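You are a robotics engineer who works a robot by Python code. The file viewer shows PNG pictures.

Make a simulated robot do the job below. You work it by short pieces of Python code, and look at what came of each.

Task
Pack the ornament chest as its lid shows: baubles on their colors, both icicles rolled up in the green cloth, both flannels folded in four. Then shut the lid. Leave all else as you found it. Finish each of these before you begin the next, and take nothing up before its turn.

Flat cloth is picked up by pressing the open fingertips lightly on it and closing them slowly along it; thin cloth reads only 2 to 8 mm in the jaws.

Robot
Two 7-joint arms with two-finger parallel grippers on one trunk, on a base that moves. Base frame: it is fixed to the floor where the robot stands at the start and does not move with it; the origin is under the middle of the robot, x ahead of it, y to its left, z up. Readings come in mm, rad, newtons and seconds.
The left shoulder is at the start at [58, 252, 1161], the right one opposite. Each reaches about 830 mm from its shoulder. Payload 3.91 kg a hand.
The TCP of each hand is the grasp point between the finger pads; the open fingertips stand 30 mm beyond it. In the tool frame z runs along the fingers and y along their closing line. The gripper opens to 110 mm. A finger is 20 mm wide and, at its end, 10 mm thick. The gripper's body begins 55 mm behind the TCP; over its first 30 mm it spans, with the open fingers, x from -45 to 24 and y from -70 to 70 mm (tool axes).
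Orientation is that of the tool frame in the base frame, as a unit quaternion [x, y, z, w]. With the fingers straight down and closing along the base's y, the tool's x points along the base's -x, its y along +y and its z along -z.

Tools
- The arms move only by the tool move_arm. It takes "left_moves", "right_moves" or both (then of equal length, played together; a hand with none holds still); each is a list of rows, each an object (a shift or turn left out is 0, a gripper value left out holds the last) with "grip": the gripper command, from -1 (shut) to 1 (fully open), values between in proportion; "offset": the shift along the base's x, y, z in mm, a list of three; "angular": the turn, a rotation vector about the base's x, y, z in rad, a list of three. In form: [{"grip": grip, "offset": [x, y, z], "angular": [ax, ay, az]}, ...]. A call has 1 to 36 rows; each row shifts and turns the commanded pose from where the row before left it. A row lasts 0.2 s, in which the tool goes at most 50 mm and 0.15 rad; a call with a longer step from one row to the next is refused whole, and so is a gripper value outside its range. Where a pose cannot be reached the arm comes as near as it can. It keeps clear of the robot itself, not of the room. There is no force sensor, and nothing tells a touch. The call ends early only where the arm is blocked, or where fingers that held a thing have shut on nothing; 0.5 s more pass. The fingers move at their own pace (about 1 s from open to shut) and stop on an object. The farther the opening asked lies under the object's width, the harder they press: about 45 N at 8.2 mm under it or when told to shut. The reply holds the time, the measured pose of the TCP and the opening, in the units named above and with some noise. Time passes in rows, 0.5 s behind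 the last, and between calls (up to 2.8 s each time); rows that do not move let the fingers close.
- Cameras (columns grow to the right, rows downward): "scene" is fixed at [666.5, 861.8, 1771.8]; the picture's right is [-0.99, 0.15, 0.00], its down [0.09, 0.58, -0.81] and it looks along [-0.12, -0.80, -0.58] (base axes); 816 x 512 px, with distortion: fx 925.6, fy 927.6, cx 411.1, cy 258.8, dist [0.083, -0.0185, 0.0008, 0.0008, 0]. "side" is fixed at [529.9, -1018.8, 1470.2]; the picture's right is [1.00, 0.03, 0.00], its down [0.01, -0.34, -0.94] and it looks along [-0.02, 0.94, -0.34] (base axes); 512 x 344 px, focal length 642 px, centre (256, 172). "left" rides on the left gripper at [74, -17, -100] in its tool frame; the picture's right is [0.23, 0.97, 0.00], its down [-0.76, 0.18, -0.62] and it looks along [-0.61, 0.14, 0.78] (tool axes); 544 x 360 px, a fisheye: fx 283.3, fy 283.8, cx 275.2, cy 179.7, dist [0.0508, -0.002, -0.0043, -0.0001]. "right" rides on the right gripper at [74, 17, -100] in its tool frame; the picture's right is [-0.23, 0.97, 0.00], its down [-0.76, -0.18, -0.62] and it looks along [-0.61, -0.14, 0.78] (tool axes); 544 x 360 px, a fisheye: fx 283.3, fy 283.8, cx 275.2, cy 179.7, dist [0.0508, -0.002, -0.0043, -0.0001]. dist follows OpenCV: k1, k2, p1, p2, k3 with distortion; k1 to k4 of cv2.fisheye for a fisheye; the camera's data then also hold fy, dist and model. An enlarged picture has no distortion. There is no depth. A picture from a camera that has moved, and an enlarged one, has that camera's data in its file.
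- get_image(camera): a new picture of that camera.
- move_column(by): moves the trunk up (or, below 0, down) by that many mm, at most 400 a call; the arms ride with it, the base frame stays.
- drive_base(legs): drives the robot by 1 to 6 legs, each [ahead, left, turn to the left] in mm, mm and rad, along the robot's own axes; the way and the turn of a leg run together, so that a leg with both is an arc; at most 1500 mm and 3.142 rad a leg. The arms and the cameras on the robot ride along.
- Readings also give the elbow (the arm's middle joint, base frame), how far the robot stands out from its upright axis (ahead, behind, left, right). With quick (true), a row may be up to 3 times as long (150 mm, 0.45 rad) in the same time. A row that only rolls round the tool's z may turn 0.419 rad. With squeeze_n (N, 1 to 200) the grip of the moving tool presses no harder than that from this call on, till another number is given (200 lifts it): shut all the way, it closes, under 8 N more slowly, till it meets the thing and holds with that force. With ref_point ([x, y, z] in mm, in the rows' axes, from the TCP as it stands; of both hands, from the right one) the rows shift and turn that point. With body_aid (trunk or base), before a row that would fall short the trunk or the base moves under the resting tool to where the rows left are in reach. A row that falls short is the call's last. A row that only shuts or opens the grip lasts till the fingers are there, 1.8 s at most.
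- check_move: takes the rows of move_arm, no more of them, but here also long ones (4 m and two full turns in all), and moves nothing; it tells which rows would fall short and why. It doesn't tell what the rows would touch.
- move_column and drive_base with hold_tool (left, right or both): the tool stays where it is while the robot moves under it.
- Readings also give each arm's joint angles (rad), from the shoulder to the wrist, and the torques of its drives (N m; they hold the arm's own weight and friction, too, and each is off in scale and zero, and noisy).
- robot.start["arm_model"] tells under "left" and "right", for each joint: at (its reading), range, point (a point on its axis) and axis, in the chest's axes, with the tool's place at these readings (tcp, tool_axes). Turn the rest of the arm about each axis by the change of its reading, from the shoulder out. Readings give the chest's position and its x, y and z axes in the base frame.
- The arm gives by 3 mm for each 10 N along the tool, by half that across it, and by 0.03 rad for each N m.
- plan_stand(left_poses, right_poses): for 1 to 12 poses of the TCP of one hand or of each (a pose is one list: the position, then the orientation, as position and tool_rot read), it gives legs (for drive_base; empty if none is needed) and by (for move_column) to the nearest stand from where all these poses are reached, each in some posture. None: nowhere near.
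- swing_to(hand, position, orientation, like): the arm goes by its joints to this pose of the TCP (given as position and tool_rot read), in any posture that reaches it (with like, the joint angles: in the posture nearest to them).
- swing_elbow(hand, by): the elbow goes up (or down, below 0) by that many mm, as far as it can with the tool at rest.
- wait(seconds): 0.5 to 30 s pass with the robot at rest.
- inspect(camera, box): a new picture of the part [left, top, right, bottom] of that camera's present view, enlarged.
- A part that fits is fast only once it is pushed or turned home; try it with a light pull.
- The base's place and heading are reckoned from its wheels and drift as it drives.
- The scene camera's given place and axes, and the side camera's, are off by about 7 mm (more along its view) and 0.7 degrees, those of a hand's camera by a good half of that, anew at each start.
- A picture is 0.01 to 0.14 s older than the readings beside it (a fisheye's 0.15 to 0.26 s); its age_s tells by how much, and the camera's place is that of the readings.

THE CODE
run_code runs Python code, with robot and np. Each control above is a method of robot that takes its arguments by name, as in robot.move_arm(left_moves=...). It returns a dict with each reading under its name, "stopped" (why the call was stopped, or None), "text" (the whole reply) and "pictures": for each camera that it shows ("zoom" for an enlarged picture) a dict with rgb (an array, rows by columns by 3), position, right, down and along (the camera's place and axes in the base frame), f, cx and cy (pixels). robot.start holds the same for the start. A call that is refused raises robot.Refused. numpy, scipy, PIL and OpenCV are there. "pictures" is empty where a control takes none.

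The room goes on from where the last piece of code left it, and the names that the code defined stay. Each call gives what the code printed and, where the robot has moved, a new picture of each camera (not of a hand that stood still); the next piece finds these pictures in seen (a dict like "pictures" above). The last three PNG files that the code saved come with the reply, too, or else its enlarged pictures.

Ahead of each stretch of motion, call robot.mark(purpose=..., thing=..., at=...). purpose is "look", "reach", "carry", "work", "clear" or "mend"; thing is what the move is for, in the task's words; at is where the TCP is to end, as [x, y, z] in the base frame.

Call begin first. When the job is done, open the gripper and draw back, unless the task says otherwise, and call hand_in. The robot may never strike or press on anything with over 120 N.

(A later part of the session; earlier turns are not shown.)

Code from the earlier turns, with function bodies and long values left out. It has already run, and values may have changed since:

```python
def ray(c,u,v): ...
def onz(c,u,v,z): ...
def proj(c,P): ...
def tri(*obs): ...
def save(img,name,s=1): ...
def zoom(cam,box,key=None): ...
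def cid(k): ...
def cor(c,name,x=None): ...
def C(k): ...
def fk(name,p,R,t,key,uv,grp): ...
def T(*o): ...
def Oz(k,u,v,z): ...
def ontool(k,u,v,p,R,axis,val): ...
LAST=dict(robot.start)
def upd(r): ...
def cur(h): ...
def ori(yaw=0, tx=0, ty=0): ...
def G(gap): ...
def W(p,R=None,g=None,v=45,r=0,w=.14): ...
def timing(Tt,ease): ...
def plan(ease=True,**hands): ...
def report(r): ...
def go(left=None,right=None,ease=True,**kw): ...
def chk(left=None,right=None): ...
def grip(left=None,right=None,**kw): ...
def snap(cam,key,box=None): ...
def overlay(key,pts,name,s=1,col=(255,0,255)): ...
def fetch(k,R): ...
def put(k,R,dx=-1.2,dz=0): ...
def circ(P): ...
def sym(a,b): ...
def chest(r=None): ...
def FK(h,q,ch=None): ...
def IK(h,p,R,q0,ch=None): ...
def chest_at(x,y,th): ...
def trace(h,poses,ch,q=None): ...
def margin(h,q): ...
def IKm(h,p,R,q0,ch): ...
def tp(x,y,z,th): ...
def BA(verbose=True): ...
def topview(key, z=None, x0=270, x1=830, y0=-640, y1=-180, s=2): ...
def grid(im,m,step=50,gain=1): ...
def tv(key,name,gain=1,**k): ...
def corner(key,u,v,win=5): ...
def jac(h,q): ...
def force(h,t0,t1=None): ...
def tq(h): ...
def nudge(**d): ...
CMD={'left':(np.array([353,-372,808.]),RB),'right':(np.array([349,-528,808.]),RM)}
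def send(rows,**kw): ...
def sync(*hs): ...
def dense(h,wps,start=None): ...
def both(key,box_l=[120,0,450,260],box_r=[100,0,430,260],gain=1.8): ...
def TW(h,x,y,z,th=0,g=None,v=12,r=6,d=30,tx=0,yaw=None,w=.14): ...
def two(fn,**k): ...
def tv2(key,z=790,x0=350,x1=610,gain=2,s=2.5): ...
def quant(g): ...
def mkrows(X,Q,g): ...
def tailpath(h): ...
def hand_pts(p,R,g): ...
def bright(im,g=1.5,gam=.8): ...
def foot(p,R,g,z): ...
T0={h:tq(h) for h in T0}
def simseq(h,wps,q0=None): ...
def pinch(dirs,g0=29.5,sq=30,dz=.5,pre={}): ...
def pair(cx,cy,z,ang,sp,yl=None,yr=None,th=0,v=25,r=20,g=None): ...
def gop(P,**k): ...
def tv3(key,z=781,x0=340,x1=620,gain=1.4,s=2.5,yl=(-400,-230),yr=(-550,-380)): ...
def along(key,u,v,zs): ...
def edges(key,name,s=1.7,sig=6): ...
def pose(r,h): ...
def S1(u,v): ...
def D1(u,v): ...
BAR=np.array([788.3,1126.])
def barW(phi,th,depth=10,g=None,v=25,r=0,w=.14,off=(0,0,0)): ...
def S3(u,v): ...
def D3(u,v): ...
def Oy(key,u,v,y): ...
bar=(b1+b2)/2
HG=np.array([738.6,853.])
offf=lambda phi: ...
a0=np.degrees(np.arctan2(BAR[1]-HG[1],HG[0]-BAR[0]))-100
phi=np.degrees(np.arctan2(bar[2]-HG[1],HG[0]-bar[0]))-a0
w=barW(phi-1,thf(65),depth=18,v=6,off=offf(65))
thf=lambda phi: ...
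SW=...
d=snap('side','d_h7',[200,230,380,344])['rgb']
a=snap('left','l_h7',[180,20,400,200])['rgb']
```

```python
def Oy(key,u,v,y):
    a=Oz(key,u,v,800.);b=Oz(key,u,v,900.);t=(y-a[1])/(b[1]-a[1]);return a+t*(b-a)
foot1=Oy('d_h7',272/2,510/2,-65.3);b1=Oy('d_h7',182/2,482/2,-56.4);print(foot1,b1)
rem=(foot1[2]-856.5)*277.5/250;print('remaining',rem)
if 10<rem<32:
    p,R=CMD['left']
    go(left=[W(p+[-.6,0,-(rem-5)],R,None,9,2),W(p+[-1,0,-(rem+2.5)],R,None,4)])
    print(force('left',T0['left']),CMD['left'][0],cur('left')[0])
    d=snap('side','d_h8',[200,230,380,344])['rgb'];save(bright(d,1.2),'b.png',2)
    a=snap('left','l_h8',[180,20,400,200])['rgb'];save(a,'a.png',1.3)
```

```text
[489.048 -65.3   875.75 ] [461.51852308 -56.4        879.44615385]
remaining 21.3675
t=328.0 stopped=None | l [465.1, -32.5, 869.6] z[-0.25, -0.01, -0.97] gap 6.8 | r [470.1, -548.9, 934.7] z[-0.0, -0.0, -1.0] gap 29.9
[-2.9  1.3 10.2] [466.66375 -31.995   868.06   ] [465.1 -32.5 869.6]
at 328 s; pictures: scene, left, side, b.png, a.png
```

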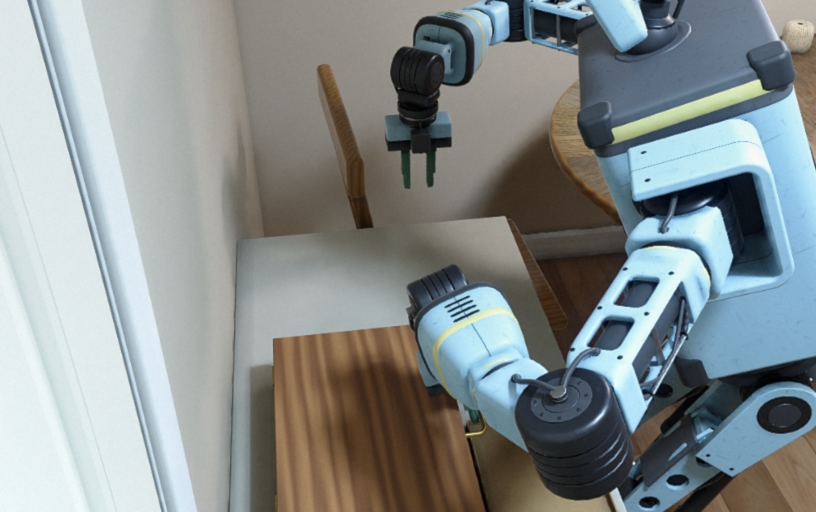

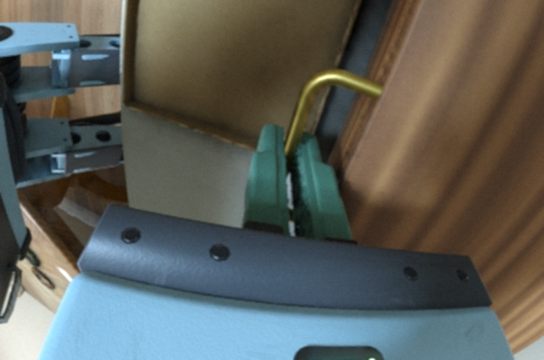

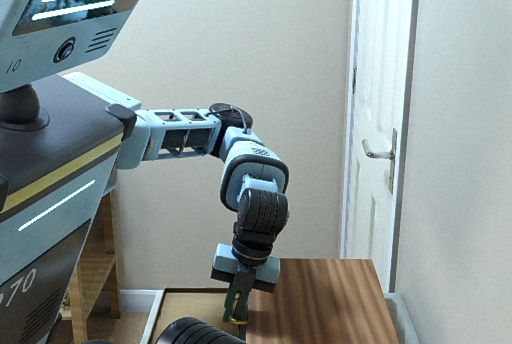

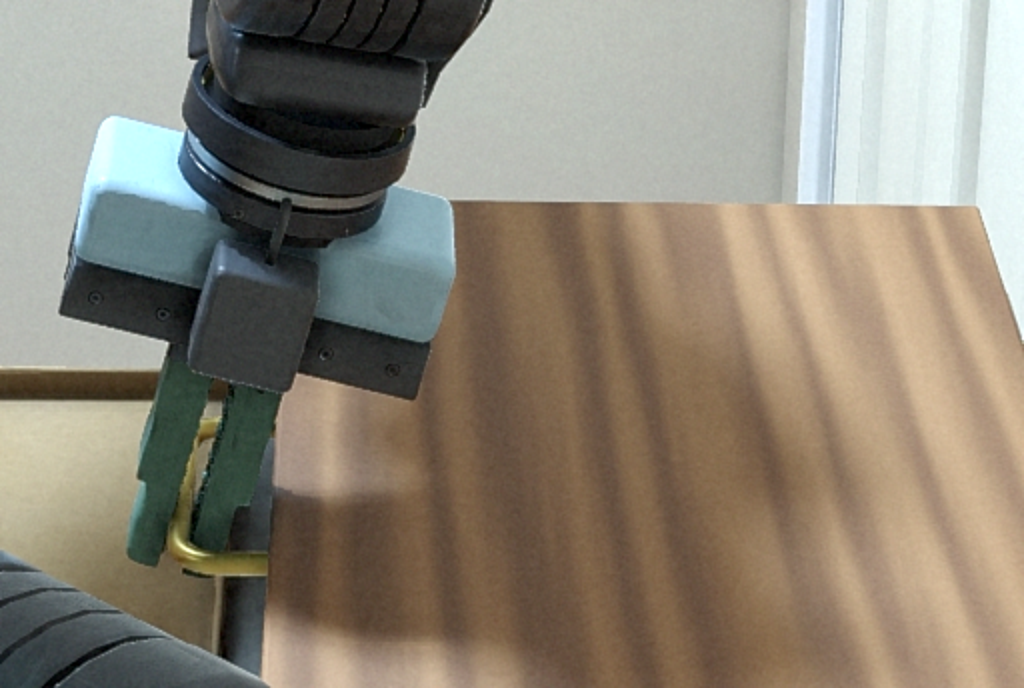

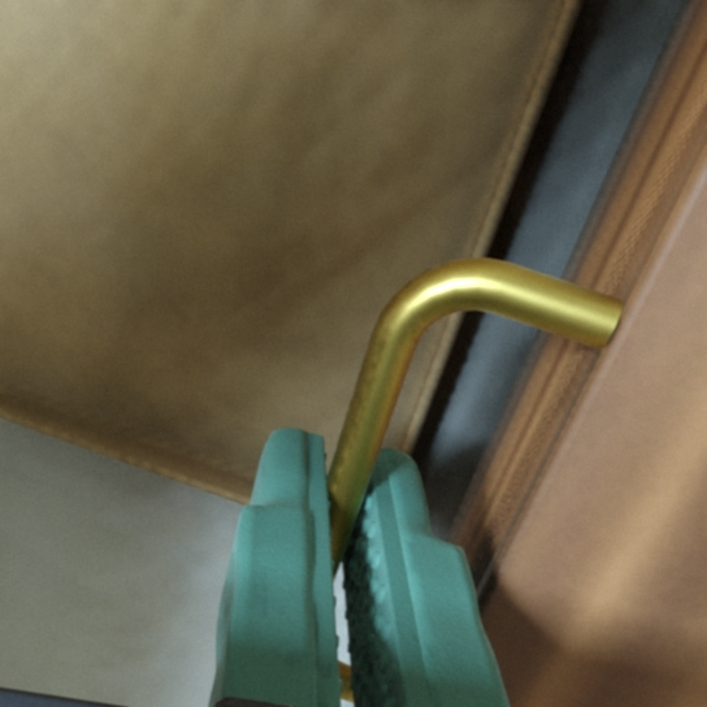

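```python
print(Oy('d_h8',460/2,201/2,168),Oy('d_h8',975/2,207/2,168),Oy('d_h8',267/2,565/2,-65.3))
p,R=CMD['left'];d=R.apply([0,0,1])
robot.mark(purpose='clear',thing='lid',at=[500,-60,1020])
send(dict(left_moves=[dict(offset=[-1.5,0,1.5],grip=G(14)),dict(offset=[-1,0,.5])]))
p,R=CMD['left']
L=[W(p-32*d,R,14,10,6),TW('left',490,-50,960,th=14,g=60,v=26,r=10),TW('left',500,-60,990,th=14,g=80,v=20)]
chk(L)
go(left=L)
c=snap('scene','s_end',[220,290,560,512])['rgb'];save(c,'c.png',1.3)
dd=snap('side','d_end',[200,230,420,344])['rgb'];save(bright(dd,1.2),'b.png',2)
```

```text
[548.17122228 168.         859.66993296] [733.57226804 168.         859.84536082] [487.47774194 -65.3        856.58064516]
t=328.7 stopped=None | l [463.6, -32.0, 868.8] z[-0.25, -0.0, -0.97] gap 13.7 | r [470.3, -548.8, 934.6] z[-0.0, -0.0, -1.0] gap 29.9
10 rows every row is in reach
t=331.2 stopped=None | l [507.0, -59.8, 1018.0] z[-0.24, 0.0, -0.97] gap 79.9 | r [470.6, -548.4, 934.4] z[-0.0, -0.0, -1.0] gap 29.9
at 331 s; pictures: scene, left, side, c.png, b.png
```

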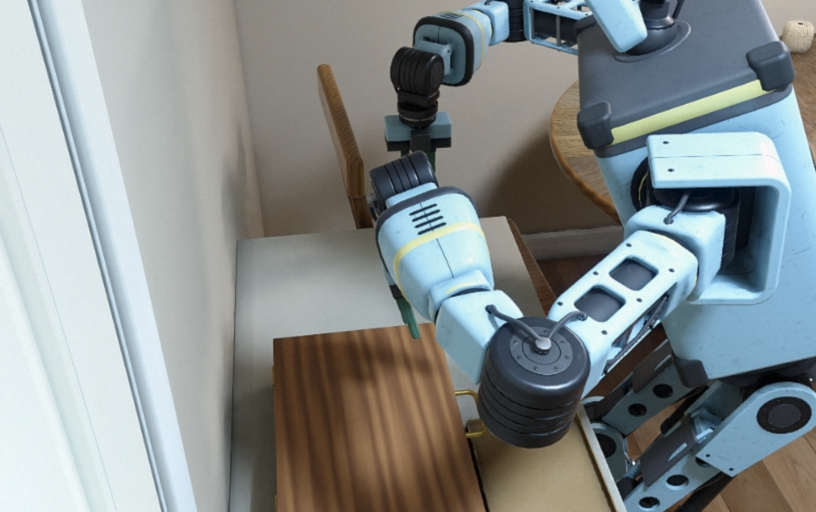

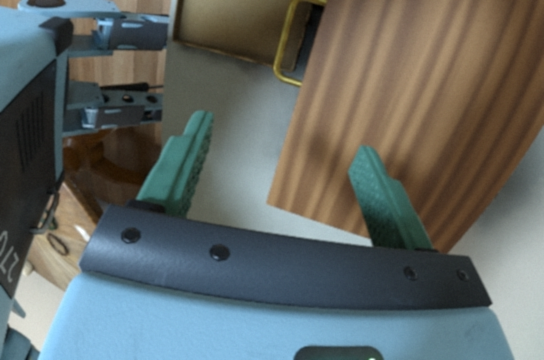

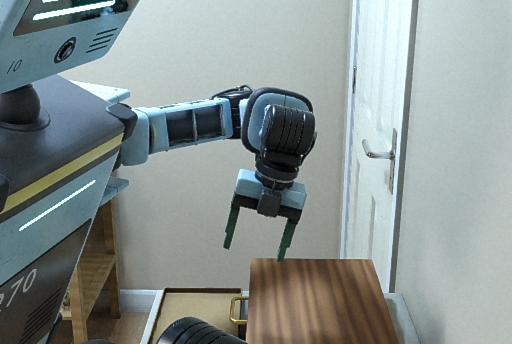

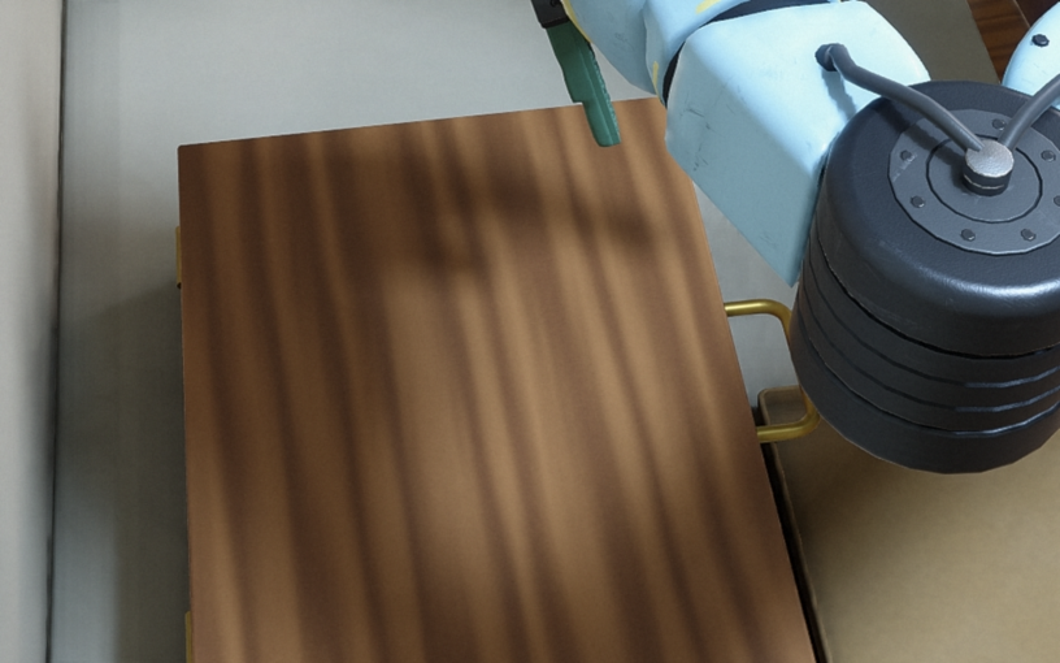

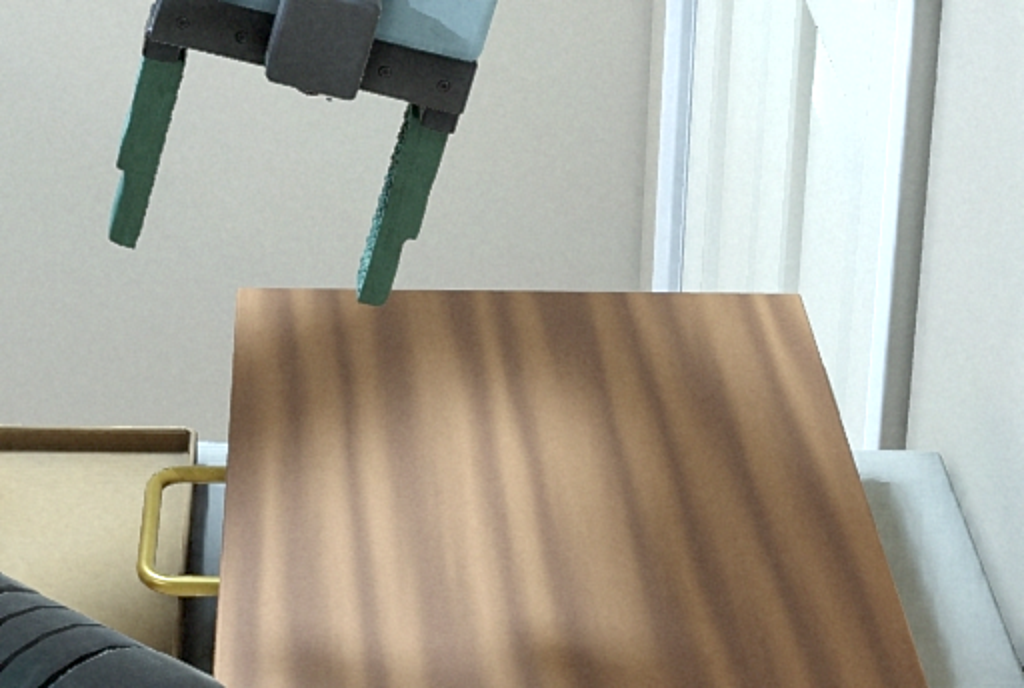

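```python
print(Oy('d_end',238/2,289/2,168).round(1),Oy('d_end',800/2,295/2,168).round(1))
print(Oz('s_end',179/1.3,146/1.3,860).round(1))
```

```text
[487. 168. 859.] [734.6 168.  859.5]
[ 736.2 -220.   860. ]
at 331 s; pictures: none, as the robot has not moved
```

Request:
hand_in()

```text
Handed in.
```

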